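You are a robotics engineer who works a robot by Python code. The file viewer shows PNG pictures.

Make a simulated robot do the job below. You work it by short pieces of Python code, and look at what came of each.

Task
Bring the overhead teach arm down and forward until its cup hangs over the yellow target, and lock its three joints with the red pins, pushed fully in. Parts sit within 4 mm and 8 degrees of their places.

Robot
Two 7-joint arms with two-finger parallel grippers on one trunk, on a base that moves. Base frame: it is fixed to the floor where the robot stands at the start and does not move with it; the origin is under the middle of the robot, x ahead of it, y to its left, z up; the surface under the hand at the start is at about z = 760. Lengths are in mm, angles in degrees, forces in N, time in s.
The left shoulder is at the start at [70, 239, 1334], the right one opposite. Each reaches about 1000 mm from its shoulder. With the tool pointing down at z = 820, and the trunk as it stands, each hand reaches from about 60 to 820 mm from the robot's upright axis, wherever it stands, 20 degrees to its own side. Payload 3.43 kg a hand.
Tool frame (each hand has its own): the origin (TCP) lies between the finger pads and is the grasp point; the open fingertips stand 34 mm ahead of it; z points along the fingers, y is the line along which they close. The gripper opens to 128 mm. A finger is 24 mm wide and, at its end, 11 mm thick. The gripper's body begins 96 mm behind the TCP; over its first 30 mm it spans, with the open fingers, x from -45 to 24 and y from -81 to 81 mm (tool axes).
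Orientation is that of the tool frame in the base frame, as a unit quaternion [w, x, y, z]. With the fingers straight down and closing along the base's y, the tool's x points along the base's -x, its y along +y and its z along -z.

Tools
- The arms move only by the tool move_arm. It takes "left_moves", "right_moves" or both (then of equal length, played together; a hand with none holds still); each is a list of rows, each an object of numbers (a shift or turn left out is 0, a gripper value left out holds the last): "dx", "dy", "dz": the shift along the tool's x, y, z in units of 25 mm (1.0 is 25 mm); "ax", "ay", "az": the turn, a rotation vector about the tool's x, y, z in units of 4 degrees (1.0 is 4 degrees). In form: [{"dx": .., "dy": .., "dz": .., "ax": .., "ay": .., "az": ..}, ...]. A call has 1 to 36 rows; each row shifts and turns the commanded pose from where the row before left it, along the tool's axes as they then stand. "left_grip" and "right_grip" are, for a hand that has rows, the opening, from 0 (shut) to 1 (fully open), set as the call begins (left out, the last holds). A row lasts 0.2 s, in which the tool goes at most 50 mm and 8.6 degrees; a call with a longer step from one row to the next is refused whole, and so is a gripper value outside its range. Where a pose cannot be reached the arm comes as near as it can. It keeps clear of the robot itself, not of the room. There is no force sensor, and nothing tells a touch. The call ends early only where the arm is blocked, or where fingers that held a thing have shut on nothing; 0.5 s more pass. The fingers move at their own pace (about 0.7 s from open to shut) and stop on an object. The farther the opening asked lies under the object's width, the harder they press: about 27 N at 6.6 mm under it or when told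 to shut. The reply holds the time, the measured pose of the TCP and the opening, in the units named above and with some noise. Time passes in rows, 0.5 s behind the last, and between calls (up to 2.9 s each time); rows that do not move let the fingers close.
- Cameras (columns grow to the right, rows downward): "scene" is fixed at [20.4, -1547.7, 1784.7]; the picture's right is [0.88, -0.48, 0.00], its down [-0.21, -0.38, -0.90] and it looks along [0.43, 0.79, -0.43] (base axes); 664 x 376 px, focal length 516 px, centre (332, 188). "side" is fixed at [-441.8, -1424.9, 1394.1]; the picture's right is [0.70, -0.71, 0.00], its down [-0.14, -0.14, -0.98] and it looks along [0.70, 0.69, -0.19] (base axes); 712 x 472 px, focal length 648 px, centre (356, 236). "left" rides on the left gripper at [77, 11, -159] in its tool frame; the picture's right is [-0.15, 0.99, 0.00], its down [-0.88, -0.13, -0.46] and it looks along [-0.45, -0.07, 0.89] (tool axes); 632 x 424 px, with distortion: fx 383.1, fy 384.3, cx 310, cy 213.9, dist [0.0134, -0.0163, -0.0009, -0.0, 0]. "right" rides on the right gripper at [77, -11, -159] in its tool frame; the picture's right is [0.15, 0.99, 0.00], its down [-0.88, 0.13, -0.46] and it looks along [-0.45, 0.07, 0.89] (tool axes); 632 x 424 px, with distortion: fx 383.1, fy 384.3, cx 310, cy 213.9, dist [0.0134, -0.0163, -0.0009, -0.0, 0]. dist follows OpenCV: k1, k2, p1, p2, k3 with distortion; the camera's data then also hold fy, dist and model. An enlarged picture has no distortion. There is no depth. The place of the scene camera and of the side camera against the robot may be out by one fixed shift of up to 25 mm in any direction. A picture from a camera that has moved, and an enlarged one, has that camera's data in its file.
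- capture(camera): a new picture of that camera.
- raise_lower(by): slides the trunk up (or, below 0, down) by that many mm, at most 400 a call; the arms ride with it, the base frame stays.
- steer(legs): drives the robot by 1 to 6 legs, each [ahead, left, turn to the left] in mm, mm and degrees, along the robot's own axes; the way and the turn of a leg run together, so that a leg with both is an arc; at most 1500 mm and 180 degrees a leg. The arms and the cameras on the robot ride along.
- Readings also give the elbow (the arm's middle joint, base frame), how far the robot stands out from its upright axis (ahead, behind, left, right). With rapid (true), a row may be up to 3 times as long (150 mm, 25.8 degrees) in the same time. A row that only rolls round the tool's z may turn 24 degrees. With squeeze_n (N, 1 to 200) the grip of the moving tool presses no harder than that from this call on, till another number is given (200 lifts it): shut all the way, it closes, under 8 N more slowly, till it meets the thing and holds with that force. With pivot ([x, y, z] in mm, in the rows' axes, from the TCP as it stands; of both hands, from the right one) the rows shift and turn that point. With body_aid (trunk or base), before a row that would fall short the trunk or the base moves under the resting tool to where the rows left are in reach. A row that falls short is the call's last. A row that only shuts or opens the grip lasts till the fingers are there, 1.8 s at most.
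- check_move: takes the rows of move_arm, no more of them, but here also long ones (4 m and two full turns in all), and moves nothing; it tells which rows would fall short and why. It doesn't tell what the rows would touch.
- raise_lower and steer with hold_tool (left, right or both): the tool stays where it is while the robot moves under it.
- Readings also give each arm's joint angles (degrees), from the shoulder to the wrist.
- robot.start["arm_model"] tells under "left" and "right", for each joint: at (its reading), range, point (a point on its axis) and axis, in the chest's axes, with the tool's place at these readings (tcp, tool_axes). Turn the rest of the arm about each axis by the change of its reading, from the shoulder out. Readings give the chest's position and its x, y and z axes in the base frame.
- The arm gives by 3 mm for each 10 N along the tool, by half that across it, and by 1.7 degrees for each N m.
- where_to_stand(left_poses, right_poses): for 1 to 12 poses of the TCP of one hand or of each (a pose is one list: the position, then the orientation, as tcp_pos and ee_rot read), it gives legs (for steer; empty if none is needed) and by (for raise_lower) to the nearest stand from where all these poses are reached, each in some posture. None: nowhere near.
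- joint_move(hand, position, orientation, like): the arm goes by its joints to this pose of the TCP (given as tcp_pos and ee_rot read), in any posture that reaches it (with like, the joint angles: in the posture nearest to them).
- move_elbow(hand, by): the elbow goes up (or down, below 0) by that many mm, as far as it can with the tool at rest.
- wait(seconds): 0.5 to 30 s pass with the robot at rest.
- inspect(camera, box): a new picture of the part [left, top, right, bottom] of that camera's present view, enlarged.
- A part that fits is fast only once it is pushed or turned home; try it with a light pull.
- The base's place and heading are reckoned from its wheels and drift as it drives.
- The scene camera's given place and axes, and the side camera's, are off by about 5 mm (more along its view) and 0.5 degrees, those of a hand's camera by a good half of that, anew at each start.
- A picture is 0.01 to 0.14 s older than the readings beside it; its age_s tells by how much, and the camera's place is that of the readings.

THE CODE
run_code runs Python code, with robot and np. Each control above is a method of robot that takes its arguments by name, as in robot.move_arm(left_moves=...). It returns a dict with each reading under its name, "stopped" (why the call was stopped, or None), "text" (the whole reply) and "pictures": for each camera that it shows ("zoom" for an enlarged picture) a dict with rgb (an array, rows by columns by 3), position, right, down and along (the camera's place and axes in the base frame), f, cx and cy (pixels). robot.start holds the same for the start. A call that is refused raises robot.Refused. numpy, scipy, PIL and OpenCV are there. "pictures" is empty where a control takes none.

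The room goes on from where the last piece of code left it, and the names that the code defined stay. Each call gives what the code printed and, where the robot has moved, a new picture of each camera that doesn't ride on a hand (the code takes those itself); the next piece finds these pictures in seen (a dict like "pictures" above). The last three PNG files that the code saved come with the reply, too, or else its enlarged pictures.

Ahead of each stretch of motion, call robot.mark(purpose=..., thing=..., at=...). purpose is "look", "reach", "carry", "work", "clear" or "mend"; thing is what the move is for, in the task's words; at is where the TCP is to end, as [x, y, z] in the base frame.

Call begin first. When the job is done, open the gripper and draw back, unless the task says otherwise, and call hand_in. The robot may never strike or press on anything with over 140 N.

Request:
begin()

```text
The code runs in /workdir/runs/start0.
time_s: 0.0
left_tcp_pos: [522.6, 20.0, 1330.6]
left_ee_rot: [0.0, -0.001, 1.0, 0.0]
left_finger_gap: 128.2
left_joint angles: [109.7, 18.3, -79.1, 99.4, -68.4, 103.0, -94.6]
left_elbow: [460.8, 345.9, 1482.2]
right_tcp_pos: [451.6, -402.3, 1371.7]
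right_ee_rot: [0.0, 0.0, 1.0, 0.001]
right_finger_gap: 127.9
right_joint angles: [-11.0, 128.2, 28.4, 111.1, -50.4, 87.9, -146.1]
right_elbow: [149.2, -564.8, 1599.6]
trunk travel left (down, up): [-815.0, 125.0]
robot x, y, heading: [0.7, -1.3, 0.3]
stands out: [573.0, 299.0, 410.0, 657.0]
chest position: [5.7, -1.9, 1333.5]
chest axes: [[1.0, 0.0, -0.0035], [0.0, 1.0, 0.0013], [0.0035, -0.0013, 1.0]]
at 0 s; pictures: scene, side
```

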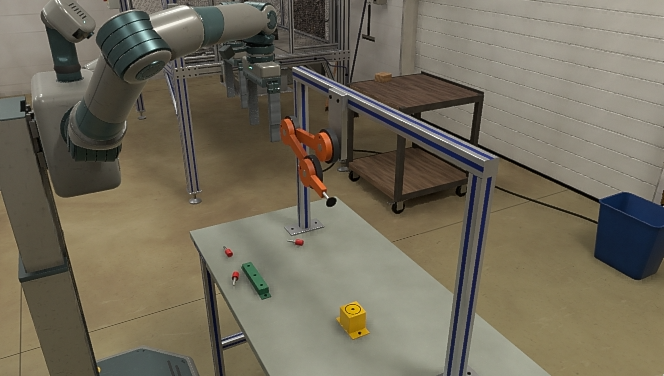

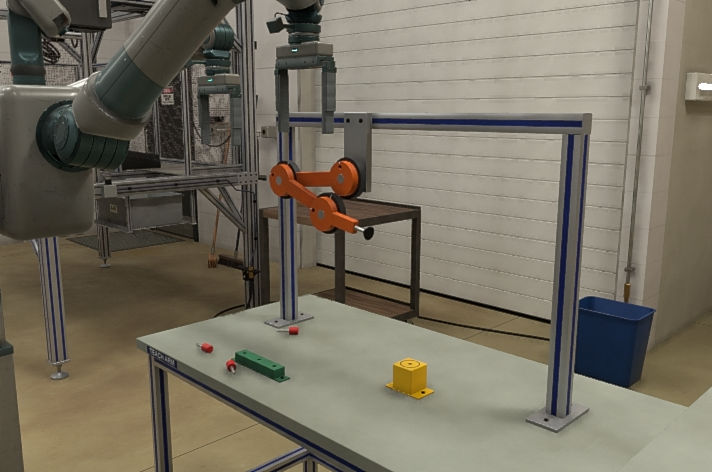

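```python
from PIL import Image
import cv2, json
print(robot.start.keys())
print(robot.start['arm_model'])
def save(p,name):
    Image.fromarray(np.asarray(p['rgb']).astype(np.uint8)).save(name)
Z={}
def zoom(cam,box,name):
    r=robot.inspect(camera=cam,box=box)
    p=r['pictures']['zoom']; Z[name]=p; save(p,name+'.png')
    print(name,{k:v for k,v in p.items() if k!='rgb'},p['rgb'].shape)
    return p
zoom('side',[255,135,395,250],'a')
zoom('scene',[262,100,362,220],'b')
zoom('side',[180,300,320,400],'c')
```

```text
dict_keys(['stopped', 'text', 'time_s', 'left_tcp_pos', 'left_ee_rot', 'left_finger_gap', 'left_joint angles', 'left_elbow', 'right_tcp_pos', 'right_ee_rot', 'right_finger_gap', 'right_joint angles', 'right_elbow', 'trunk travel left (down, up)', 'robot x, y, heading', 'stands out', 'chest position', 'chest axes', 'pictures', 'arm_model'])
{'left': {'at': [109.65, 18.35, -79.15, 99.37, -68.43, 102.98, -94.62], 'range': [[-66.0, 170.0], [-23.0, 147.0], [-147.0, 147.0], [2.0, 144.0], [-164.0, 164.0], [-115.0, 115.0], [-172.0, 172.0]], 'point': [[65.4, 165.1, 0.4], [65.4, 241.2, 0.3], [180.1, 281.7, 41.6], [455.2, 345.8, 147.4], [493.7, 246.5, 183.8], [511.6, 24.3, 235.7], [512.0, 24.2, 180.7]], 'axis': [[0.0, -1.0, 0.0013], [-0.3396, 0.0012, 0.9406], [-0.8928, -0.3152, -0.3219], [0.3892, -0.1799, -0.9034], [-0.0785, 0.9707, -0.2271], [0.9966, 0.0821, 0.0061], [-0.0063, 0.002, 1.0]], 'slides': [False, False, False, False, False, False, False], 'tcp': [513.1, 23.8, -0.3], 'tool_axes': [[-1.0, -0.0015, -0.0063], [-0.0014, 1.0, -0.002], [0.0063, -0.002, -1.0]]}, 'right': {'at': [-11.02, 128.24, 28.38, 111.11, -50.41, 87.92, -146.1], 'range': [[-66.0, 170.0], [-23.0, 147.0], [-147.0, 147.0], [2.0, 144.0], [-164.0, 164.0], [-115.0, 115.0], [-172.0, 172.0]], 'point':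 [[65.4, -161.5, 0.8], [65.4, -237.7, 0.9], [80.3, -338.5, 79.2], [145.7, -564.2, 268.4], [249.5, -524.6, 285.8], [439.5, -397.0, 278.6], [439.8, -397.1, 223.6]], 'axis': [[0.0, -1.0, 0.0013], [-0.9822, 0.0003, 0.1878], [0.1162, -0.7846, 0.609], [-0.3371, 0.5456, 0.7673], [0.8297, 0.5573, -0.0318], [-0.5577, 0.83, -0.0047], [0.0063, -0.0014, -1.0]], 'slides': [False, False, False, False, False, False, False], 'tcp': [441.0, -397.4, 42.6], 'tool_axes': [[-1.0, 0.0, -0.0063], [0.0, 1.0, -0.0014], [0.0063, -0.0014, -1.0]]}}
a {'position': array([ -441.8, -1424.9,  1394.1]), 'right': array([ 0.7023, -0.7119,  0.    ]), 'down': array([-0.1369, -0.1351, -0.9813]), 'along': array([ 0.6986,  0.6892, -0.1923]), 'f': 2661.3, 'cx': 483.2, 'cy': 414.5, 'age_s': 0.051} (472, 712, 3)
b {'position': array([   20.4, -1547.7,  1784.7]), 'right': array([ 0.879 , -0.4767,  0.    ]), 'down': array([-0.207 , -0.3817, -0.9008]), 'along': array([ 0.4295,  0.7918, -0.4342]), 'f': 1618.4, 'cx': 394.7, 'cy': 275.7, 'age_s': 0.048} (376, 664, 3)
c {'position': array([ -441.8, -1424.9,  1394.1]), 'right': array([ 0.7023, -0.7119,  0.    ]), 'down': array([-0.1369, -0.1351, -0.9813]), 'along': array([ 0.6986,  0.6892, -0.1923]), 'f': 3060.5, 'cx': 856.3, 'cy': -302.1, 'age_s': 0.051} (472, 712, 3)
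at 0 s; pictures: a.png, b.png, c.png
```

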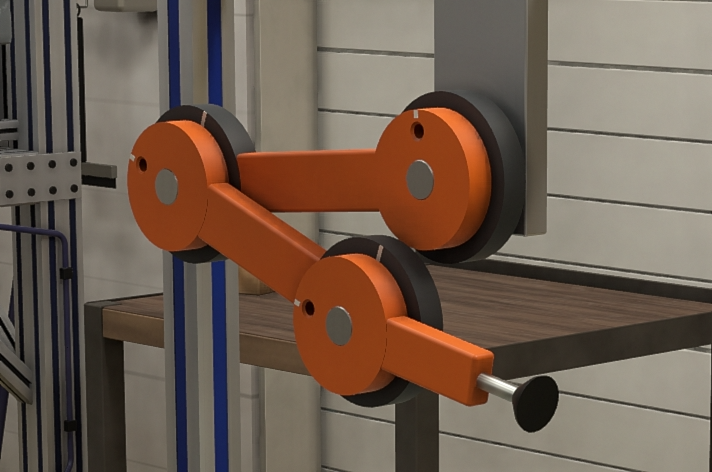

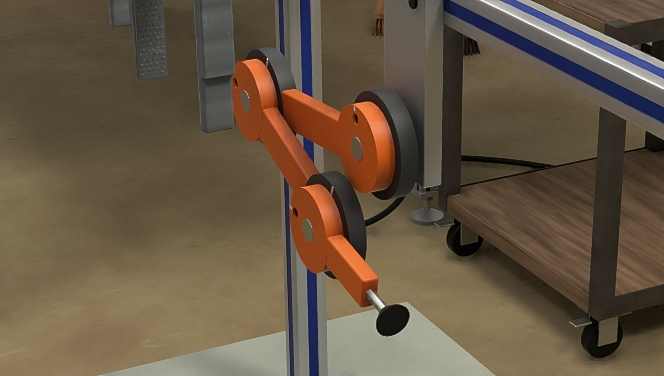

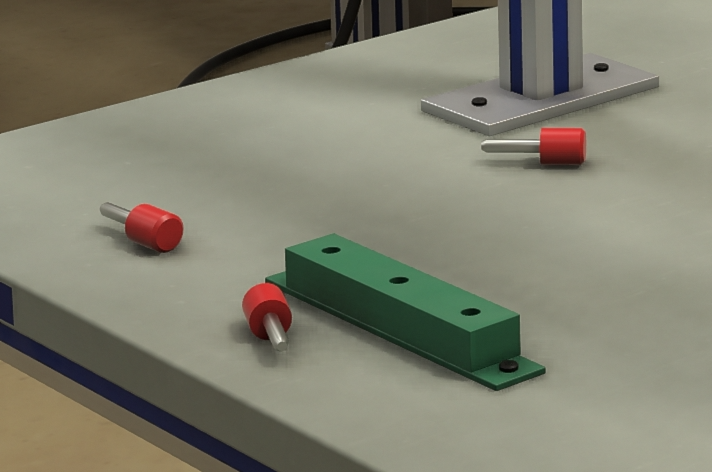

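```python
def cap(cam,name):
    r=robot.capture(camera=cam)
    p=r['pictures'][cam]; Z[name]=p; save(p,name+'.png')
    print(name,{k:v for k,v in p.items() if k!='rgb'},p['rgb'].shape)
    return p
cap('left','l0');cap('right','r0')
zoom('side',[370,335,460,410],'tgt')
```

```text
l0 {'position': array([ 444.6,   30.9, 1489.8]), 'right': array([0.1447, 0.9894, 0.0015]), 'down': array([ 0.8813, -0.1295,  0.4545]), 'along': array([ 0.45  , -0.0644, -0.8907]), 'f': 383.1, 'cx': 310.0, 'cy': 213.9, 'fy': 384.3, 'dist': array([ 0.0134, -0.0163, -0.0009, -0.    ,  0.    ]), 'model': 'radial', 'age_s': 0.026} (424, 632, 3)
r0 {'position': array([ 374.5, -412.3, 1531.8]), 'right': array([-0.1466,  0.9892,  0.0014]), 'down': array([0.8807, 0.1299, 0.4555]), 'along': array([ 0.4503,  0.068 , -0.8903]), 'f': 383.1, 'cx': 310.0, 'cy': 213.9, 'fy': 384.3, 'dist': array([ 0.0134, -0.0163, -0.0009, -0.    ,  0.    ]), 'model': 'radial', 'age_s': 0.033} (424, 632, 3)
tgt {'position': array([ -441.8, -1424.9,  1394.1]), 'right': array([ 0.7023, -0.7119,  0.    ]), 'down': array([-0.1369, -0.1351, -0.9813]), 'along': array([ 0.6986,  0.6892, -0.1923]), 'f': 4080.6, 'cx': -15.3, 'cy': -623.0, 'age_s': 0.051} (472, 712, 3)
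at 0 s; pictures: l0.png, r0.png, tgt.png
```

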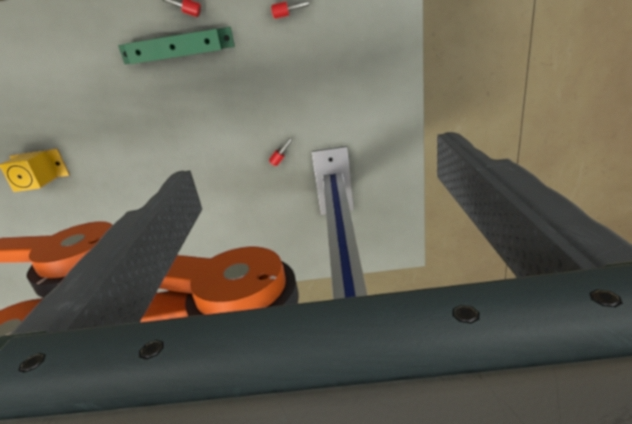

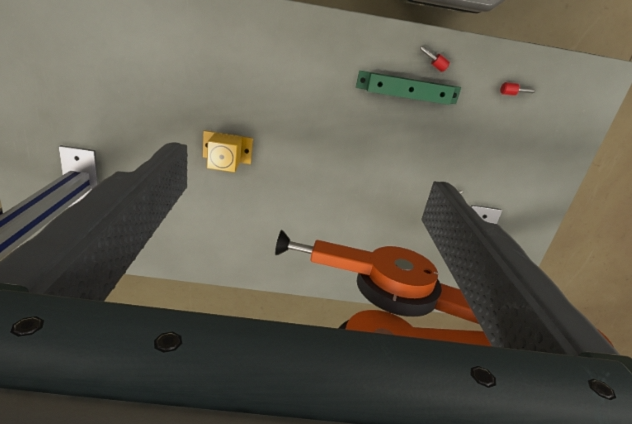

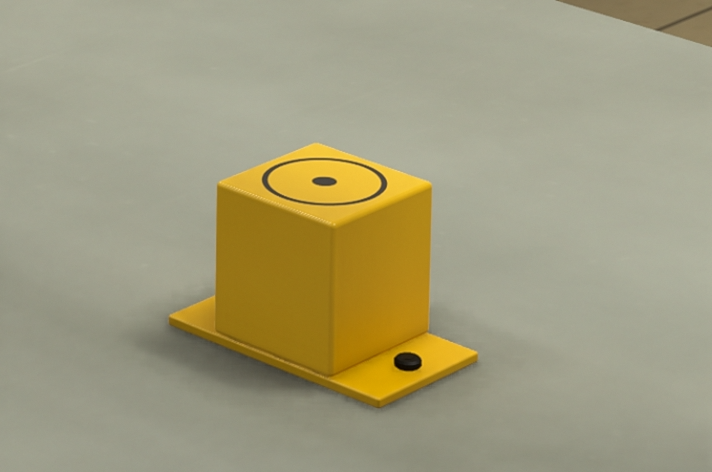

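```python
zoom('side',[318,148,378,208],'s_j1')
zoom('side',[256,150,316,210],'s_j2')
zoom('side',[300,185,380,250],'s_j3')
```

```text
s_j1 {'position': array([ -441.8, -1424.9,  1394.1]), 'right': array([ 0.7023, -0.7119,  0.    ]), 'down': array([-0.1369, -0.1351, -0.9813]), 'along': array([ 0.6986,  0.6892, -0.1923]), 'f': 5100.8, 'cx': 418.9, 'cy': 692.3, 'age_s': 0.051} (472, 712, 3)
s_j2 {'position': array([ -441.8, -1424.9,  1394.1]), 'right': array([ 0.7023, -0.7119,  0.    ]), 'down': array([-0.1369, -0.1351, -0.9813]), 'along': array([ 0.6986,  0.6892, -0.1923]), 'f': 5100.8, 'cx': 906.7, 'cy': 676.5, 'age_s': 0.051} (472, 712, 3)
s_j3 {'position': array([ -441.8, -1424.9,  1394.1]), 'right': array([ 0.7023, -0.7119,  0.    ]), 'down': array([-0.1369, -0.1351, -0.9813]), 'along': array([ 0.6986,  0.6892, -0.1923]), 'f': 4708.4, 'cx': 472.2, 'cy': 370.3, 'age_s': 0.051} (472, 712, 3)
at 0 s; pictures: s_j1.png, s_j2.png, s_j3.png
```

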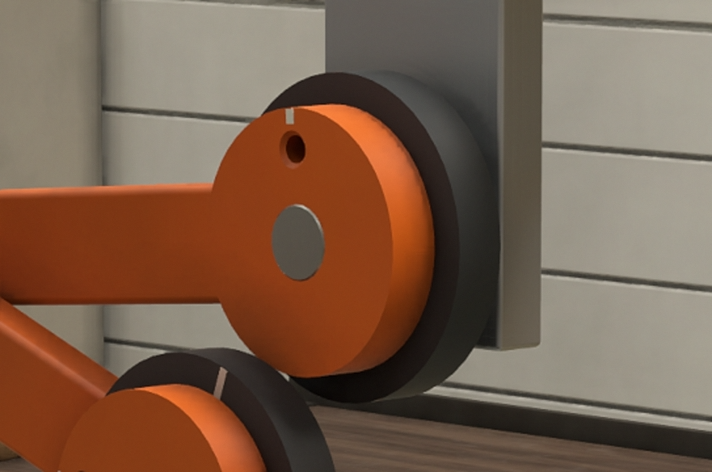

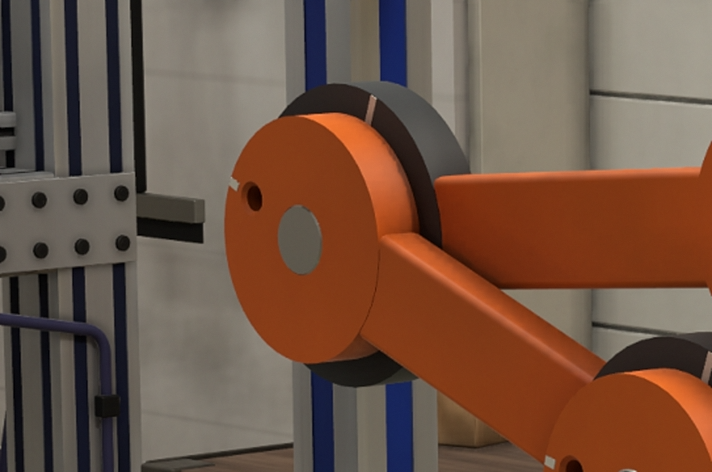

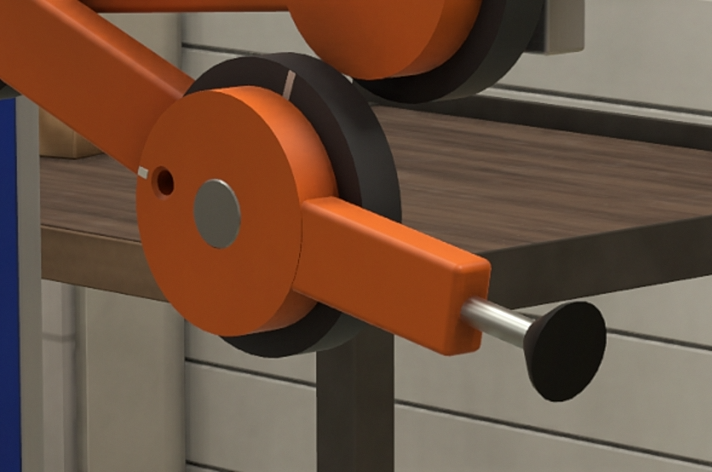

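```python
zoom('scene',[300,120,350,170],'c_j1')
zoom('scene',[265,108,315,158],'c_j2')
zoom('scene',[290,150,350,212],'c_j3')
```

```text
c_j1 {'position': array([   20.4, -1547.7,  1784.7]), 'right': array([ 0.879 , -0.4767,  0.    ]), 'down': array([-0.207 , -0.3817, -0.9008]), 'along': array([ 0.4295,  0.7918, -0.4342]), 'f': 3884.3, 'cx': 384.6, 'cy': 511.4, 'age_s': 0.048} (376, 664, 3)
c_j2 {'position': array([   20.4, -1547.7,  1784.7]), 'right': array([ 0.879 , -0.4767,  0.    ]), 'down': array([-0.207 , -0.3817, -0.9008]), 'along': array([ 0.4295,  0.7918, -0.4342]), 'f': 3884.3, 'cx': 647.8, 'cy': 601.6, 'age_s': 0.048} (376, 664, 3)
c_j3 {'position': array([   20.4, -1547.7,  1784.7]), 'right': array([ 0.879 , -0.4767,  0.    ]), 'down': array([-0.207 , -0.3817, -0.9008]), 'along': array([ 0.4295,  0.7918, -0.4342]), 'f': 3132.5, 'cx': 404.8, 'cy': 230.5, 'age_s': 0.048} (376, 664, 3)
at 0 s; pictures: c_j1.png, c_j2.png, c_j3.png
```

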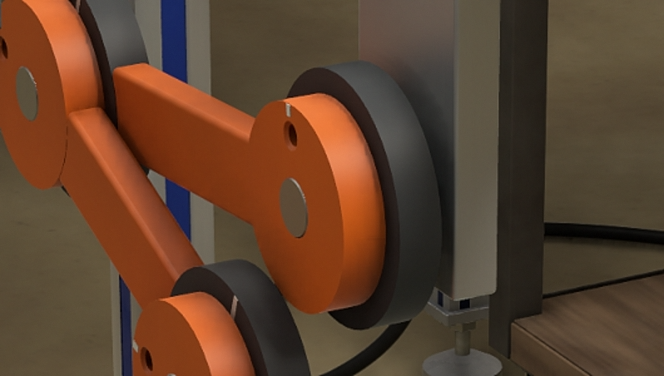

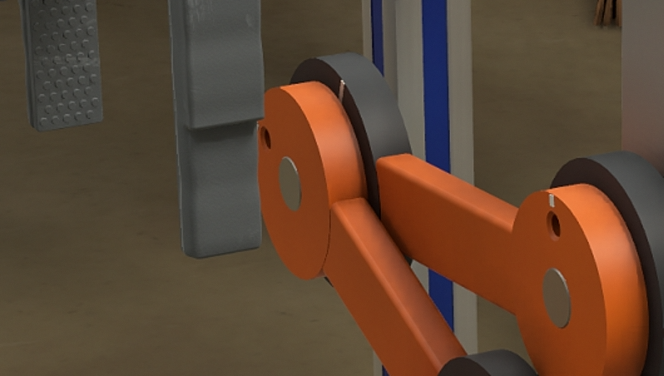

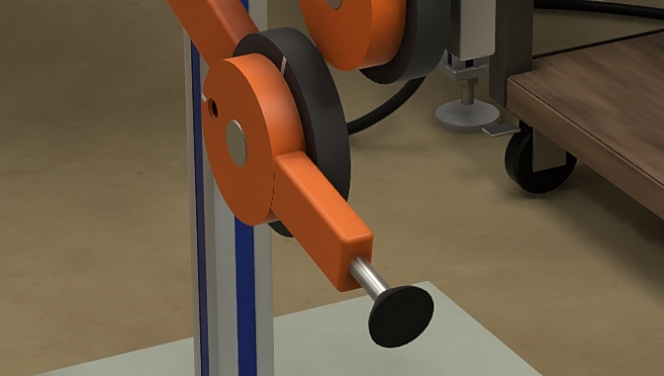

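```python
zoom('right',[260,210,480,340],'r_j3')
zoom('left',[150,220,320,335],'l_j2')
zoom('left',[0,200,170,320],'l_j3')
```

```text
r_j3 {'position': array([ 374.5, -412.3, 1531.8]), 'right': array([-0.1466,  0.9892,  0.0014]), 'down': array([0.8807, 0.1299, 0.4555]), 'along': array([ 0.4503,  0.068 , -0.8903]), 'f': 1102.1, 'cx': 143.7, 'cy': 35.4, 'age_s': 0.033} (421, 632, 3)
l_j2 {'position': array([ 444.6,   30.9, 1489.8]), 'right': array([0.1447, 0.9894, 0.0015]), 'down': array([ 0.8813, -0.1295,  0.4545]), 'along': array([ 0.45  , -0.0644, -0.8907]), 'f': 1408.2, 'cx': 591.2, 'cy': -22.5, 'age_s': 0.026} (421, 632, 3)
l_j3 {'position': array([ 444.6,   30.9, 1489.8]), 'right': array([0.1447, 0.9894, 0.0015]), 'down': array([ 0.8813, -0.1295,  0.4545]), 'along': array([ 0.45  , -0.0644, -0.8907]), 'f': 1348.2, 'cx': 1107.1, 'cy': 48.3, 'age_s': 0.026} (421, 632, 3)
at 0 s; pictures: r_j3.png, l_j2.png, l_j3.png
```

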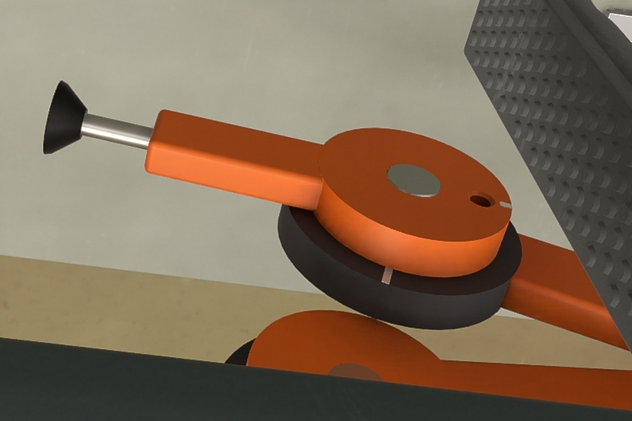

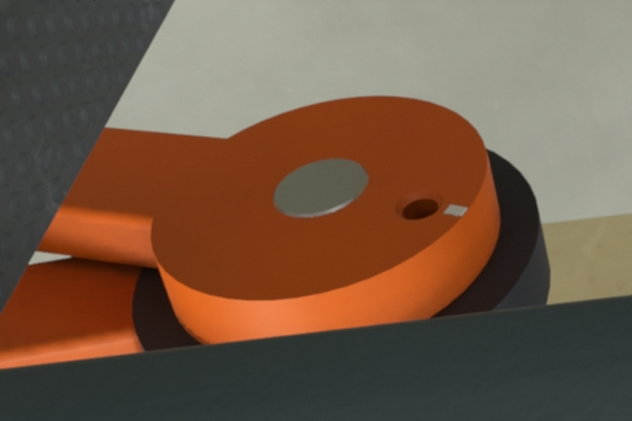

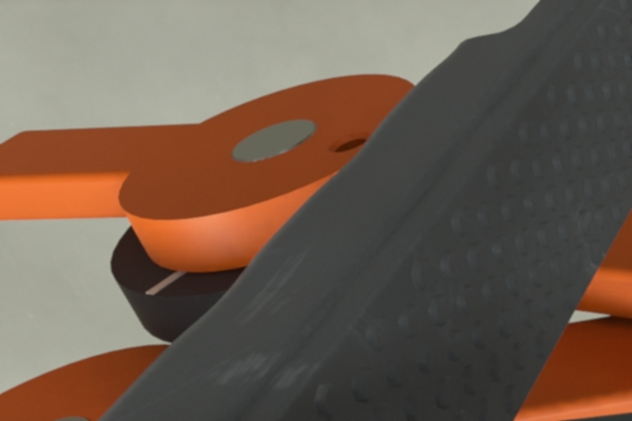

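```python
zoom('right',[345,30,545,130],'r_pins')
zoom('right',[190,120,270,180],'r_tgt')
zoom('left',[110,0,320,100],'l_pins')
```

```text
r_pins {'position': array([ 374.5, -412.3, 1531.8]), 'right': array([-0.1466,  0.9892,  0.0014]), 'down': array([0.8807, 0.1299, 0.4555]), 'along': array([ 0.4503,  0.068 , -0.8903]), 'f': 1214.0, 'cx': -110.7, 'cy': 632.0, 'age_s': 0.033} (421, 632, 3)
r_tgt {'position': array([ 374.5, -412.3, 1531.8]), 'right': array([-0.1466,  0.9892,  0.0014]), 'down': array([0.8807, 0.1299, 0.4555]), 'along': array([ 0.4503,  0.068 , -0.8903]), 'f': 2700.0, 'cx': 878.9, 'cy': 658.6, 'age_s': 0.033} (421, 632, 3)
l_pins {'position': array([ 444.6,   30.9, 1489.8]), 'right': array([0.1447, 0.9894, 0.0015]), 'down': array([ 0.8813, -0.1295,  0.4545]), 'along': array([ 0.45  , -0.0644, -0.8907]), 'f': 1156.8, 'cx': 601.8, 'cy': 656.2, 'age_s': 0.026} (421, 632, 3)
at 0 s; pictures: r_pins.png, r_tgt.png, l_pins.png
```

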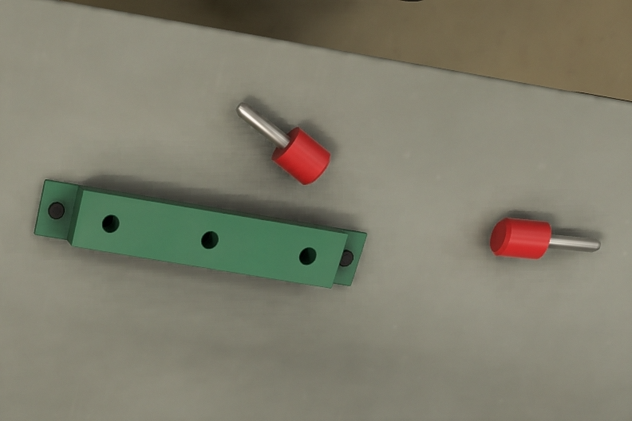

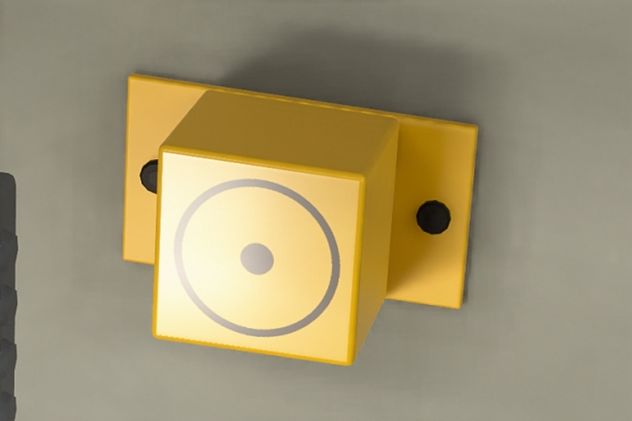

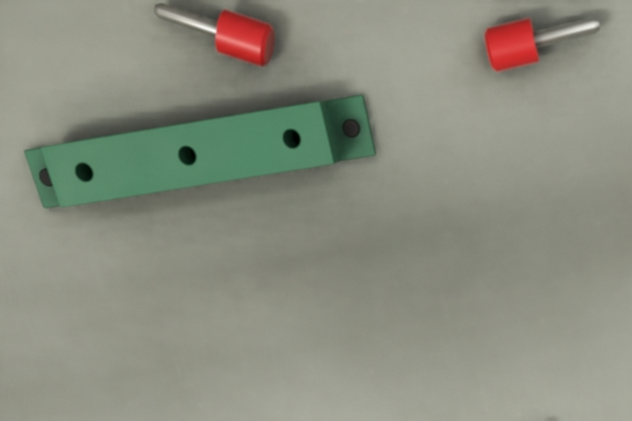

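```python
zoom('left',[250,120,370,200],'l_pin3')
zoom('left',[0,135,90,200],'l_tgt')
zoom('scene',[210,215,335,305],'c_pins')
```

```text
l_pin3 {'position': array([ 444.6,   30.9, 1489.8]), 'right': array([0.1447, 0.9894, 0.0015]), 'down': array([ 0.8813, -0.1295,  0.4545]), 'along': array([ 0.45  , -0.0644, -0.8907]), 'f': 2019.5, 'cx': 315.9, 'cy': 493.4, 'age_s': 0.026} (421, 632, 3)
l_tgt {'position': array([ 444.6,   30.9, 1489.8]), 'right': array([0.1447, 0.9894, 0.0015]), 'down': array([ 0.8813, -0.1295,  0.4545]), 'along': array([ 0.45  , -0.0644, -0.8907]), 'f': 2494.0, 'cx': 2037.1, 'cy': 509.6, 'age_s': 0.026} (421, 632, 3)
c_pins {'position': array([   20.4, -1547.7,  1784.7]), 'right': array([ 0.879 , -0.4767,  0.    ]), 'down': array([-0.207 , -0.3817, -0.9008]), 'along': array([ 0.4295,  0.7918, -0.4342]), 'f': 2157.9, 'cx': 580.6, 'cy': -112.8, 'age_s': 0.048} (376, 664, 3)
at 0 s; pictures: l_pin3.png, l_tgt.png, c_pins.png
```

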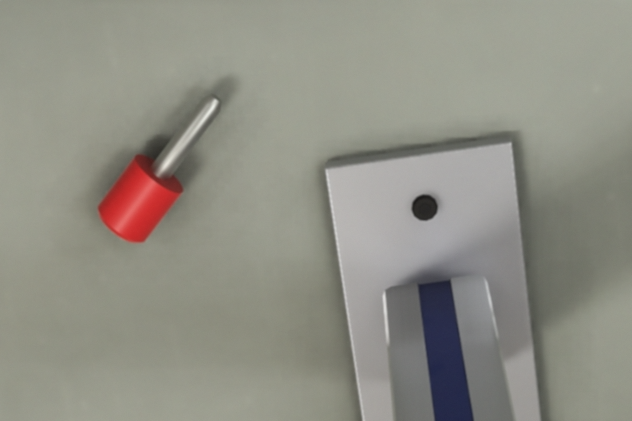

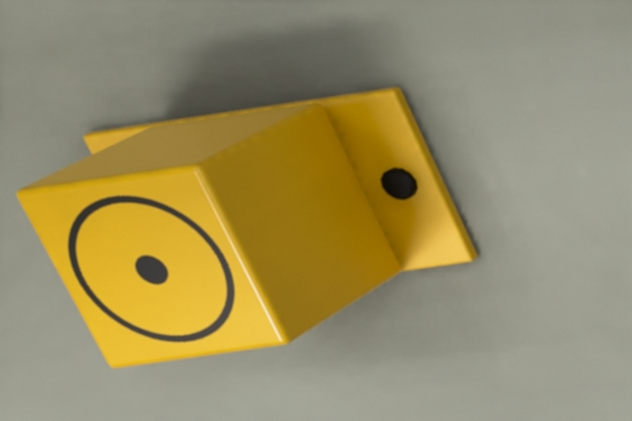

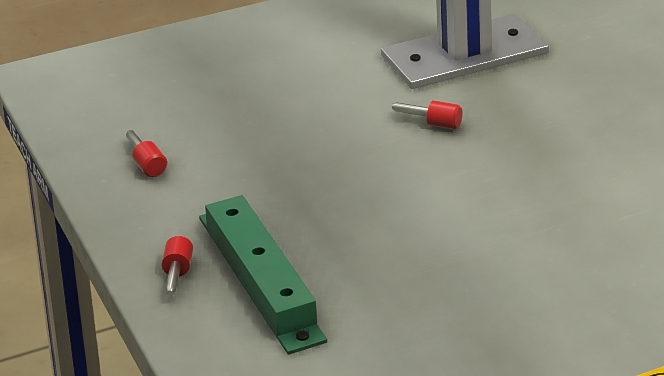

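```python
zoom('scene',[320,292,390,345],'c_tgt')
zoom('side',[515,390,605,445],'s_foot')
zoom('side',[325,183,357,207],'s_j1low')
```

```text
c_tgt {'position': array([   20.4, -1547.7,  1784.7]), 'right': array([ 0.879 , -0.4767,  0.    ]), 'down': array([-0.207 , -0.3817, -0.9008]), 'along': array([ 0.4295,  0.7918, -0.4342]), 'f': 3664.4, 'cx': 168.8, 'cy': -737.8, 'age_s': 0.048} (376, 664, 3)
s_foot {'position': array([ -441.8, -1424.9,  1394.1]), 'right': array([ 0.7023, -0.7119,  0.    ]), 'down': array([-0.1369, -0.1351, -0.9813]), 'along': array([ 0.6986,  0.6892, -0.1923]), 'f': 5129.6, 'cx': -1257.9, 'cy': -1199.9, 'age_s': 0.051} (472, 712, 3)
s_j1low {'position': array([ -441.8, -1424.9,  1394.1]), 'right': array([ 0.7023, -0.7119,  0.    ]), 'down': array([-0.1369, -0.1351, -0.9813]), 'along': array([ 0.6986,  0.6892, -0.1923]), 'f': 10374.5, 'cx': 596.0, 'cy': 892.0, 'age_s': 0.051} (472, 712, 3)
at 0 s; pictures: c_tgt.png, s_foot.png, s_j1low.png
```

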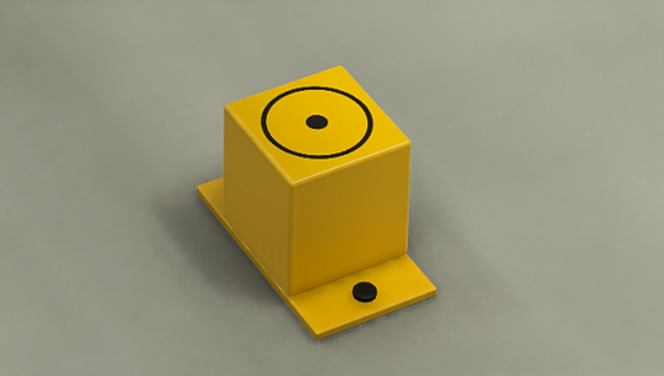

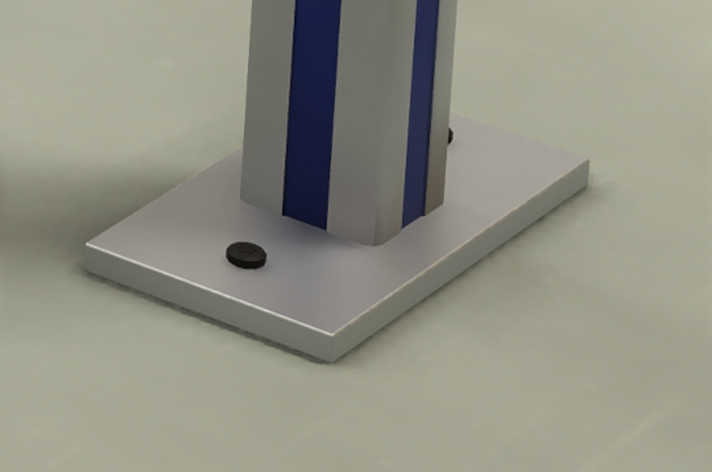

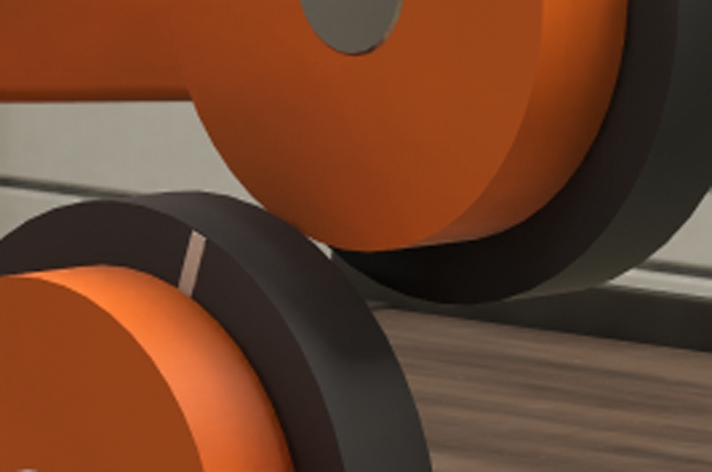

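```python
from scipy.spatial.transform import Rotation as Rot
from scipy.optimize import least_squares
np.set_printoptions(precision=2,suppress=True,linewidth=160)
def q2R(q): return Rot.from_quat([q[1],q[2],q[3],q[0]]).as_matrix()
def R2q(R):
    q=Rot.from_matrix(R).as_quat(); return [float(q[3]),float(q[0]),float(q[1]),float(q[2])]
CAM={}
for n in Z:
    pos=Z[n]['position']
    CAM[n]='side' if abs(pos[0]+441.8)<1 else 'scene' if abs(pos[1]+1547.7)<1 else 'left' if pos[1]>0 else 'right'
corr={c:np.zeros(6) for c in ['side','scene','left','right']}  # in camera frame: shift, rotvec(deg)
def campose(n,cr=None):
    p=Z[n]; c=(cr or corr)[CAM[n]]
    R=np.array([p['right'],p['down'],p['along']]).T
    U,_,Vt=np.linalg.svd(R); R=U@Vt
    return np.array(p['position'])+R@c[:3], R@Rot.from_rotvec(np.radians(c[3:])).as_matrix()
def proj(n,X,cr=None):
    p=Z[n]; C,R=campose(n,cr); v=(np.asarray(X,float)-C)@R
    x=v[...,0]/v[...,2]; y=v[...,1]/v[...,2]
    if 'dist' in p:
        k1,k2,p1,p2,k3=p['dist']; r2=x*x+y*y; k=1+k1*r2+k2*r2*r2+k3*r2**3
        x,y=x*k+2*p1*x*y+p2*(r2+2*x*x), y*k+p1*(r2+2*y*y)+2*p2*x*y
    return np.stack([p['f']*x+p['cx'],p.get('fy',p['f'])*y+p['cy']],-1)
def ray(n,uv,cr=None):
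    p=Z[n]; C,R=campose(n,cr)
    if 'dist' in p:
        K=np.array([[p['f'],0,p['cx']],[0,p['fy'],p['cy']],[0,0,1]])
        x,y=cv2.undistortPoints(np.array([[uv]],float),K,np.array(p['dist']))[0,0]
    else: x=(uv[0]-p['cx'])/p['f']; y=(uv[1]-p['cy'])/p['f']
    d=R@np.array([x,y,1]); return C,d/np.linalg.norm(d)
def tri(obs,cr=None):
    A=np.zeros((3,3));b=np.zeros(3)
    for n,uv in obs.items():
        C,d=ray(n,uv,cr); M=np.eye(3)-np.outer(d,d); A+=M;b+=M@C
    return np.linalg.solve(A,b)
def onplane(n,uv,p0,nrm):
    C,d=ray(n,uv); nrm=np.array(nrm,float); return C+d*((np.array(p0)-C)@nrm)/(d@nrm)
OBS={
'tc':{'tgt':(324,181),'c_tgt':(316.5,122),'r_tgt':(257,259),'l_tgt':(151.5,269.5)},
't1':{'tgt':(334,224),'c_tgt':(293,184),'r_tgt':(161,149),'l_tgt':(18,190)},
't2':{'tgt':(218,182),'c_tgt':(224,106),'r_tgt':(364,176),'l_tgt':(198,166)},
't3':{'tgt':(432,182),'c_tgt':(411,141),'r_tgt':(153,338),'l_tgt':(111,367)},
't4':{'tgt':(317,143),'c_tgt':(341,66),'r_tgt':(352,364),'l_tgt':(286,344)},
'g1':{'c':(331,250),'c_pins':(232,212),'r_pins':(308,256),'l_pins':(291.5,138.5)},
'g2':{'c':(399,280),'c_pins':(258.5,251),'r_pins':(209.5,240),'l_pins':(187,155.5)},
'g3':{'c':(470.5,312),'c_pins':(286.5,292),'r_pins':(110.5,224),'l_pins':(84,172)},
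'fs':{'c':(479.5,100),'c_pins':(415,57),'l_pin3':(425,208)},
'J3':{'s_j3':(216,214),'c_j3':(235.5,143),'r_j3':(414,179),'l_j3':(274,140)},
'H3':{'s_j3':(162,182),'r_j3':(482,199),'l_j3':(349,143),'c_j3':(212,107)},
'J2':{'s_j2':(299,240),'c_j2':(289,181),'l_j2':(321,187)},
'H2':{'s_j2':(251,198),'c_j2':(265,137),'l_j2':(420,206)},
'J1':{'s_j1':(297,243),'c_j1':(292,208)},
'H1':{'s_j1':(292,149.5),'c_j1':(290,135)},
'M3':{'s_j3':(292,71.5),'r_j3':(385.5,283),'l_j3':(150,293),'c_j1':(235.5,296)},
'M2':{'s_j2':(373.5,96),'c_j2':(343,80)},
}
def bundle(OBS,extra=None):
    cams=list(corr); names=list(OBS)
    x0=np.concatenate([np.concatenate([corr[c] for c in cams]),np.zeros(3)]+[tri(OBS[k]) for k in names])
    Rc={c:campose([n for n in Z if CAM[n]==c][0],{c:np.zeros(6)})[1] for c in ['side','scene']}
    def res(x):
        cr={c:x[6*i:6*i+6] for i,c in enumerate(cams)}; sh=x[24:27]; P=x[27:].reshape(-1,3); r=[]
        for k,X in zip(names,P):
            for n,uv in OBS[k].items():
                d=np.linalg.norm(X-Z[n]['position'])
                r+=list((proj(n,X,cr)-uv)*d/Z[n]['f']/0.4)
        for c in cams:
            if c in Rc: r+=list((cr[c][:3]-Rc[c].T@sh)/np.array([4,4,8]))+list(cr[c][3:]/0.4)
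            else: r+=list(cr[c][:3]/np.array([2,2,3]))+list(cr[c][3:]/0.25)
        r+=list(sh/12)
        if extra: r+=extra(dict(zip(names,P)))
        return np.array(r)
    s=least_squares(res,x0); x=s.x
    for i,c in enumerate(cams): corr[c]=x[6*i:6*i+6]; print(c,corr[c])
    print('shift',x[24:27],'cost',s.cost)
    P=dict(zip(names,x[27:].reshape(-1,3)))
    for k in names: print(k,P[k],{n:np.round(proj(n,P[k])-uv,1).tolist() for n,uv in OBS[k].items()})
    return P
P=bundle(OBS)
```

```text
side [ 7.61  9.58 -3.26  0.19 -0.22 -0.11]
scene [ 2.67  9.51  6.91 -0.08 -0.24 -0.09]
left [ 0.16  2.76  0.22 -0.14 -0.2   0.09]
right [ 0.73 -2.63 -0.87  0.27  0.11 -0.15]
shift [ 2.36 -4.79 -8.97] cost 16.718175054384957
tc [ 629.42 -543.23  824.14] {'tgt': [0.5, -0.5], 'c_tgt': [0.3, -0.1], 'r_tgt': [0.2, -0.1], 'l_tgt': [0.2, -0.7]}
t1 [ 602.39 -570.21  823.2 ] {'tgt': [-0.4, 0.7], 'c_tgt': [-1.1, 0.2], 'r_tgt': [0.5, -1.2], 'l_tgt': [-0.3, 2.3]}
t2 [ 602.33 -515.94  823.29] {'tgt': [-0.4, 0.6], 'c_tgt': [0.6, -0.4], 'r_tgt': [0.3, 1.0], 'l_tgt': [-0.4, -0.7]}
t3 [ 656.76 -570.61  823.61] {'tgt': [0.1, -0.0], 'c_tgt': [-0.1, 0.2], 'r_tgt': [0.6, -0.2], 'l_tgt': [-0.2, 0.3]}
t4 [ 656.9  -516.28  823.31] {'tgt': [-0.3, -0.2], 'c_tgt': [0.5, -0.4], 'r_tgt': [-1.7, 1.4], 'l_tgt': [0.6, -1.8]}
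g1 [ 458.85 -145.93  787.79] {'c': [0.2, -0.1], 'c_pins': [-0.1, 0.0], 'r_pins': [-0.1, -0.0], 'l_pins': [0.1, -0.0]}
g2 [ 458.68 -206.12  787.8 ] {'c': [0.4, -0.0], 'c_pins': [-0.1, 0.0], 'r_pins': [0.1, -0.0], 'l_pins': [0.0, 0.0]}
g3 [ 458.49 -266.08  787.77] {'c': [0.4, -0.3], 'c_pins': [-0.3, 0.2], 'r_pins': [0.1, -0.2], 'l_pins': [0.1, 0.2]}
fs [699.58  33.45 772.25] {'c': [-0.2, 0.4], 'c_pins': [0.1, -0.3], 'l_pin3': [-0.3, 0.0]}
J3 [ 621.56 -255.19 1134.27] {'s_j3': [0.1, 0.1], 'c_j3': [0.4, -0.5], 'r_j3': [-0.1, 0.1], 'l_j3': [0.1, -0.8]}
H3 [ 622.11 -226.86 1142.37] {'s_j3': [-0.2, -0.4], 'r_j3': [0.0, 0.1], 'l_j3': [0.0, -0.2], 'c_j3': [0.2, 0.3]}
J2 [ 641.52  -66.52 1203.05] {'s_j2': [-0.5, -0.8], 'c_j2': [0.1, 0.9], 'l_j2': [0.1, 0.7]}
H2 [ 642.04  -40.17 1215.29] {'s_j2': [-0.2, -0.2], 'c_j2': [0.0, 0.3], 'l_j2': [0.0, 0.3]}
J1 [ 658.58 -287.73 1222.07] {'s_j1': [0.2, 0.2], 'c_j1': [-0.1, -0.2]}
H1 [ 659.76 -284.39 1250.87] {'s_j1': [0.2, 0.2], 'c_j1': [-0.1, -0.2]}
M3 [ 640.85 -272.72 1182.95] {'s_j3': [-0.2, 0.1], 'r_j3': [0.1, -0.5], 'l_j3': [-0.0, 0.6], 'c_j1': [0.0, 0.1]}
M2 [ 660.73  -84.63 1251.48] {'s_j2': [0.2, 0.2], 'c_j2': [-0.1, -0.2]}
at 0 s; pictures: none, as the robot has not moved
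```

```python
from scipy.spatial import ConvexHull
from scipy import ndimage as ndi
def redmask(n):
    a=np.asarray(Z[n]['rgb']).astype(float)+1
    return (a[...,0]>1.9*a[...,1])&(a[...,2]>0.62*a[...,1])&(a[...,0]>45)
def red_contour(n,uv):
    m=redmask(n).astype(np.uint8); m=cv2.morphologyEx(m,cv2.MORPH_CLOSE,np.ones((3,3)))
    cs,_=cv2.findContours(m,cv2.RETR_EXTERNAL,cv2.CHAIN_APPROX_NONE)
    c=max(cs,key=lambda c:cv2.pointPolygonTest(c,(float(uv[0]),float(uv[1])),True))
    return c[:,0,:].astype(float)
def frame(d):
    d=np.array(d,float); d/=np.linalg.norm(d); a=np.cross(d,[0,0,1.]) if abs(d[2])<0.9 else np.cross(d,[1.,0,0]); a/=np.linalg.norm(a); return d,a,np.cross(d,a)
def ring(c,d,r,n=48):
    d,a,b=frame(d); t=np.linspace(0,2*np.pi,n,endpoint=False)[:,None]; return np.array(c)+r*(np.cos(t)*a+np.sin(t)*b)
def headpts(c,d,r,L,ch=1.5):
    return np.vstack([ring(c+d*L/2,d,r),ring(c-d*(L/2-ch),d,r),ring(c-d*L/2,d,r-ch)])
def hulld(uv,pts):
    h=ConvexHull(uv); return (pts@h.equations[:,:2].T+h.equations[:,2]).max(1)
def dirv(az,el): az,el=np.radians([az,el]); return np.array([np.cos(az)*np.cos(el),np.sin(az)*np.cos(el),np.sin(el)])
PINOBS={'A':({'c':(267,305),'c_pins':(178,252),'r_pins':(302,156),'l_pins':(244,38)},{'c':(283,349),'c_pins':(171,292),'r_pins':(239,106),'l_pins':(155,9)}),
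'B':({'c':(154,228),'c_pins':(150,158),'r_pins':(521,238),'l_pins':(512,45)},{'c':(102,208),'c_pins':(129,132),'r_pins':(600,245),'l_pins':(599,23)}),
'C':({'c':(563,146),'c_pins':(445,114),'l_pin3':(140,198)},{'c':(481,147),'c_pins':(392,106),'l_pin3':(216,98)})}
PIN={}
for k,(h,t) in PINOBS.items():
    c0=tri(h); t0=tri(t); cons={n:red_contour(n,uv) for n,uv in h.items()}
    d0=t0-c0
    def res(x):
        c=x[:3]; d=dirv(x[3],x[4]); r=[]
        for n in h:
            s=np.linalg.norm(c-Z[n]['position'])/Z[n]['f']
            r+=list((hulld(proj(n,headpts(c,d,x[5],x[6])),cons[n])+0.5)*s*0.3)
            r+=list((proj(n,c+d*x[7])-t[n])*s)
        return np.array(r)
    s=least_squares(res,[*c0,np.degrees(np.arctan2(d0[1],d0[0])),0,12,26,47],loss='soft_l1',f_scale=0.2)
    PIN[k]=s.x; print(k,c0,t0,s.x,s.cost)
# link 3
print('stem root',tri({'s_j3':(470,309),'c_j3':(357,267),'r_j3':(152,138)}))
print('cup face',tri({'s_j3':(568,351),'c_j3':(402,317),'r_j3':(54,117)}))
for uv in [(161,110),(323,145),(150,142),(321,178)]: print(onplane('r_j3',uv,[622,0,0],[1,0,0]))
for uv in [(303,202),(456,268),(446,355),(299,288)]: print(onplane('s_j3',uv,[622,0,0],[1,0,0]))
print('post', [onplane('l_pin3',uv,[0,0,769],[0,0,1]) for uv in [(385,288),(488,276),(326,168),(511,142)]])
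print('rpost',[onplane('s_foot',uv,[0,0,769],[0,0,1]) for uv in [(241,200),(377,246),(444,205)]])
print('table edge',[onplane('r_pins',uv,[0,0,760],[0,0,1]) for uv in [(20,5),(630,100)]])
zoom('side',[265,95,415,195],'s_beam'); CAM['s_beam']='side'
zoom('scene',[0,200,330,376],'c_floor'); CAM['c_floor']='scene'
zoom('side',[170,0,370,170],'s_grip'); CAM['s_grip']='side'
```

```text
A [ 406.85 -161.68  776.05] [ 386.22 -205.43  772.43] [ 406.8  -161.45  774.2  -115.37   -0.62   10.49   24.53   48.67] 31.17075906710294
B [431.35 -17.16 773.34] [428.16  31.58 773.06] [431.37 -17.99 773.53  93.77   0.02  10.53  25.74  49.55] 3.250649928824875
C [680.63 -70.94 772.82] [646.27 -36.12 772.36] [680.35 -71.44 773.57 134.01  -1.11  10.52  24.96  49.16] 5.664351558287875
stem root [ 630.28 -368.57 1113.92]
cup face [ 630.61 -412.69 1106.49]
[ 622.   -365.35 1102.72]
[ 622.   -292.39 1114.96]
[ 622.   -370.57 1130.81]
[ 622.   -297.33 1142.01]
[ 622.   -298.06 1143.14]
[ 622.   -370.35 1129.53]
[ 622.   -365.76 1100.25]
[ 622.   -295.85 1113.73]
post [array([730.27,  14.51, 769.  ]), array([731.2 ,  53.94, 769.  ]), array([679.88,  -0.86, 769.  ]), array([680.08,  68.07, 769.  ])]
rpost [array([ 728.35, -828.6 ,  769.  ]), array([ 729.49, -866.48,  769.  ]), array([ 763.42, -867.76,  769.  ])]
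table edge [array([ 353.85, -338.54,  760.  ]), array([348.88,  23.17, 760.  ])]
s_beam {'position': array([ -441.8, -1424.9,  1394.1]), 'right': array([ 0.7 , -0.71,  0.  ]), 'down': array([-0.14, -0.14, -0.98]), 'along': array([ 0.7 ,  0.69, -0.19]), 'f': 3060.5, 'cx': 431.5, 'cy': 665.5, 'age_s': 0.051} (472, 712, 3)
c_floor {'position': array([   20.4, -1547.7,  1784.7]), 'right': array([ 0.88, -0.48,  0.  ]), 'down': array([-0.21, -0.38, -0.9 ]), 'along': array([ 0.43,  0.79, -0.43]), 'f': 1039.3, 'cx': 668.0, 'cy': -2.3, 'age_s': 0.048} (376, 664, 3)
s_grip {'position': array([ -441.8, -1424.9,  1394.1]), 'right': array([ 0.7 , -0.71,  0.  ]), 'down': array([-0.14, -0.14, -0.98]), 'along': array([ 0.7 ,  0.69, -0.19]), 'f': 1800.3, 'cx': 594.8, 'cy': 655.2, 'age_s': 0.051} (472, 712, 3)
at 0 s; pictures: s_beam.png, c_floor.png, s_grip.png
```

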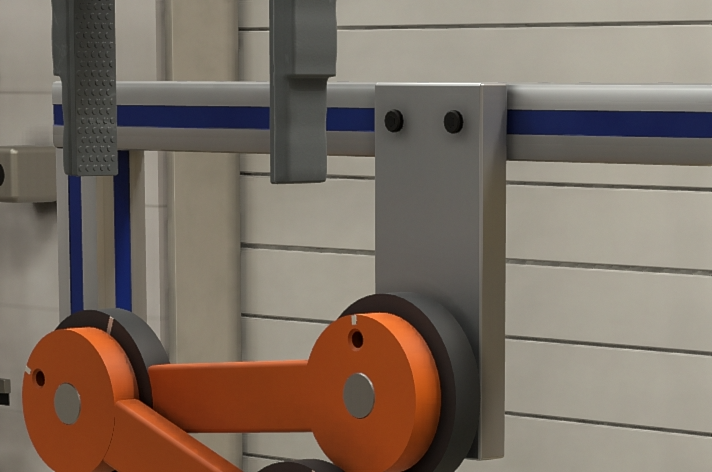

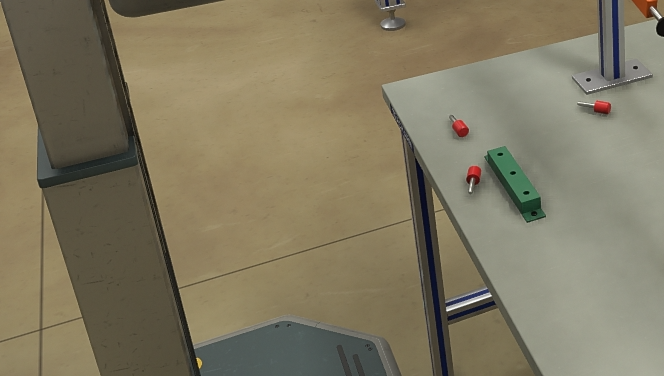

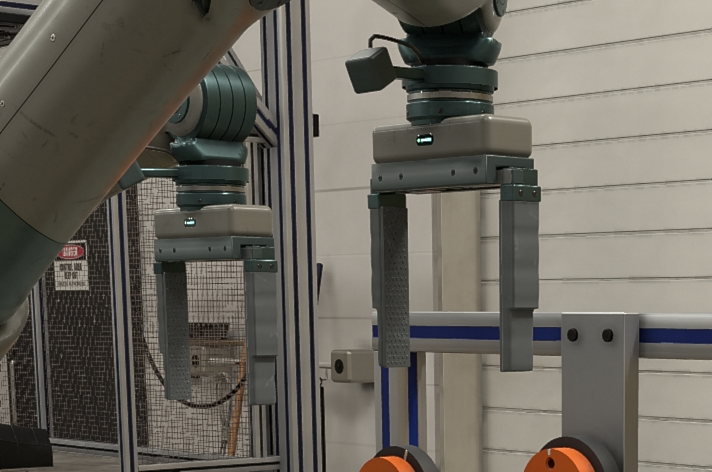

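```python
def sample(n,X,order=1):
    uv=proj(n,X); a=np.asarray(Z[n]['rgb']).astype(float)
    return np.stack([ndi.map_coordinates(a[...,i],[uv[...,1],uv[...,0]],order=order,cval=0) for i in range(3)],-1)
def rectify(n,c,half=60,s=4):
    g=(np.arange(2*half*s)-half*s)/s; U,V=np.meshgrid(g,g)
    X=np.stack([np.full_like(U,c[0]),c[1]-U,c[2]-V],-1); return sample(n,X).astype(np.uint8)
def circfit(n,c,r0,w=2.5,angs=None,it=3,verbose=True):
    c=np.array(c,float); angs=np.radians(np.arange(0,360,3.) if angs is None else angs)
    for _ in range(it):
        rr=r0+np.arange(-w,w,0.05)
        X=np.stack([np.full((len(angs),len(rr)),c[0]),c[1]+np.cos(angs)[:,None]*rr,c[2]+np.sin(angs)[:,None]*rr],-1)
        S=sample(n,X); G=np.linalg.norm(ndi.gaussian_filter1d(S,6,axis=1,order=1),axis=-1)
        i=G.argmax(1); g=G.max(1); ok=(g>0.3)&(i>3)&(i<len(rr)-4); p=X[np.arange(len(angs)),i][ok][:,1:]
        s=least_squares(lambda x:np.linalg.norm(p-x[:2],axis=1)-x[2],[c[1],c[2],r0],loss='cauchy',f_scale=0.1)
        c[1:]=s.x[:2]; r0=s.x[2]
    if verbose: print(n,'circle',c,round(r0,2),'inl',(abs(s.fun)<0.25).sum(),'/',len(angs))
    return c,r0
def markang(n,c,r1,r2,a0,w=8):
    an=a0+np.arange(-w,w,0.05); rr=np.linspace(r1,r2,9)
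    X=np.stack([np.full((len(an),9),c[0]),c[1]+np.cos(np.radians(an))[:,None]*rr,c[2]+np.sin(np.radians(an))[:,None]*rr],-1)
    b=sample(n,X)[...,2].mean(1); b=np.clip(b-(np.median(b)+0.3*(b.max()-np.median(b))),0,None); return float((an*b).sum()/b.sum())
c1,_=circfit('s_j1',[660,-287.7,1222],42); c2,_=circfit('s_j2',[641.6,-66.5,1203],42); c3,_=circfit('s_j3',[622,-255.2,1134.3],42)
d1,_=circfit('s_j1',[679,-287.7,1222],52,angs=np.arange(70,260,3.)); d2,_=circfit('s_j2',[660.6,-66.5,1203],52,angs=np.arange(60,160,3.)); d3,_=circfit('s_j3',[641,-255.2,1134.3],52,angs=np.r_[60:170:3,240:300:3])
print(markang('s_j1',c1,38,41,84),markang('s_j2',c2,38,41,25),markang('s_j3',c3,38,41,16))
print(markang('s_j2',d2,45,50,110),markang('s_j3',d3,45,50,110))
c3r,_=circfit('r_j3',[622,-255.2,1134.3],42); d3r,_=circfit('r_j3',[641,-255.2,1134.3],52,angs=np.r_[0:170:3])
print(markang('r_j3',c3r,38,41,16),markang('r_j3',d3r,45,50,110))
c2l,_=circfit('l_j2',[641.6,-66.5,1203],42); print(markang('l_j2',c2l,38,41,25))
c1c,_=circfit('c_j1',[660,-287.7,1222],42); print(markang('c_j1',c1c,38,41,84))
Image.fromarray(np.hstack([rectify('s_j1',c1),rectify('s_j2',c2),rectify('s_j3',c3)])).save('rect.png')
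```

```text
s_j1 circle [ 660.   -286.5  1222.07] 41.93 inl 78 / 120
s_j2 circle [ 641.6   -67.13 1202.91] 41.9 inl 93 / 120
s_j3 circle [ 622.   -255.04 1134.45] 41.96 inl 92 / 120
s_j1 circle [ 679.   -286.45 1222.09] 51.98 inl 64 / 64
s_j2 circle [ 660.6   -67.19 1203.27] 51.61 inl 31 / 34
s_j3 circle [ 641.  -255.1 1134.4] 51.95 inl 47 / 57
84.75946612614636 24.950266099339423 15.035301856357275
109.6898303852482 109.68590608419424
r_j3 circle [ 622.   -255.48 1134.5 ] 41.99 inl 76 / 120
r_j3 circle [ 641.   -255.28 1134.7 ] 51.71 inl 54 / 57
14.53156972095666 110.1828861048465
l_j2 circle [ 641.6   -66.8  1202.75] 41.95 inl 93 / 120
24.62618306974919
c_j1 circle [ 660.   -286.24 1221.46] 41.89 inl 74 / 120
84.22284959960798
at 0 s; pictures: rect.png
```

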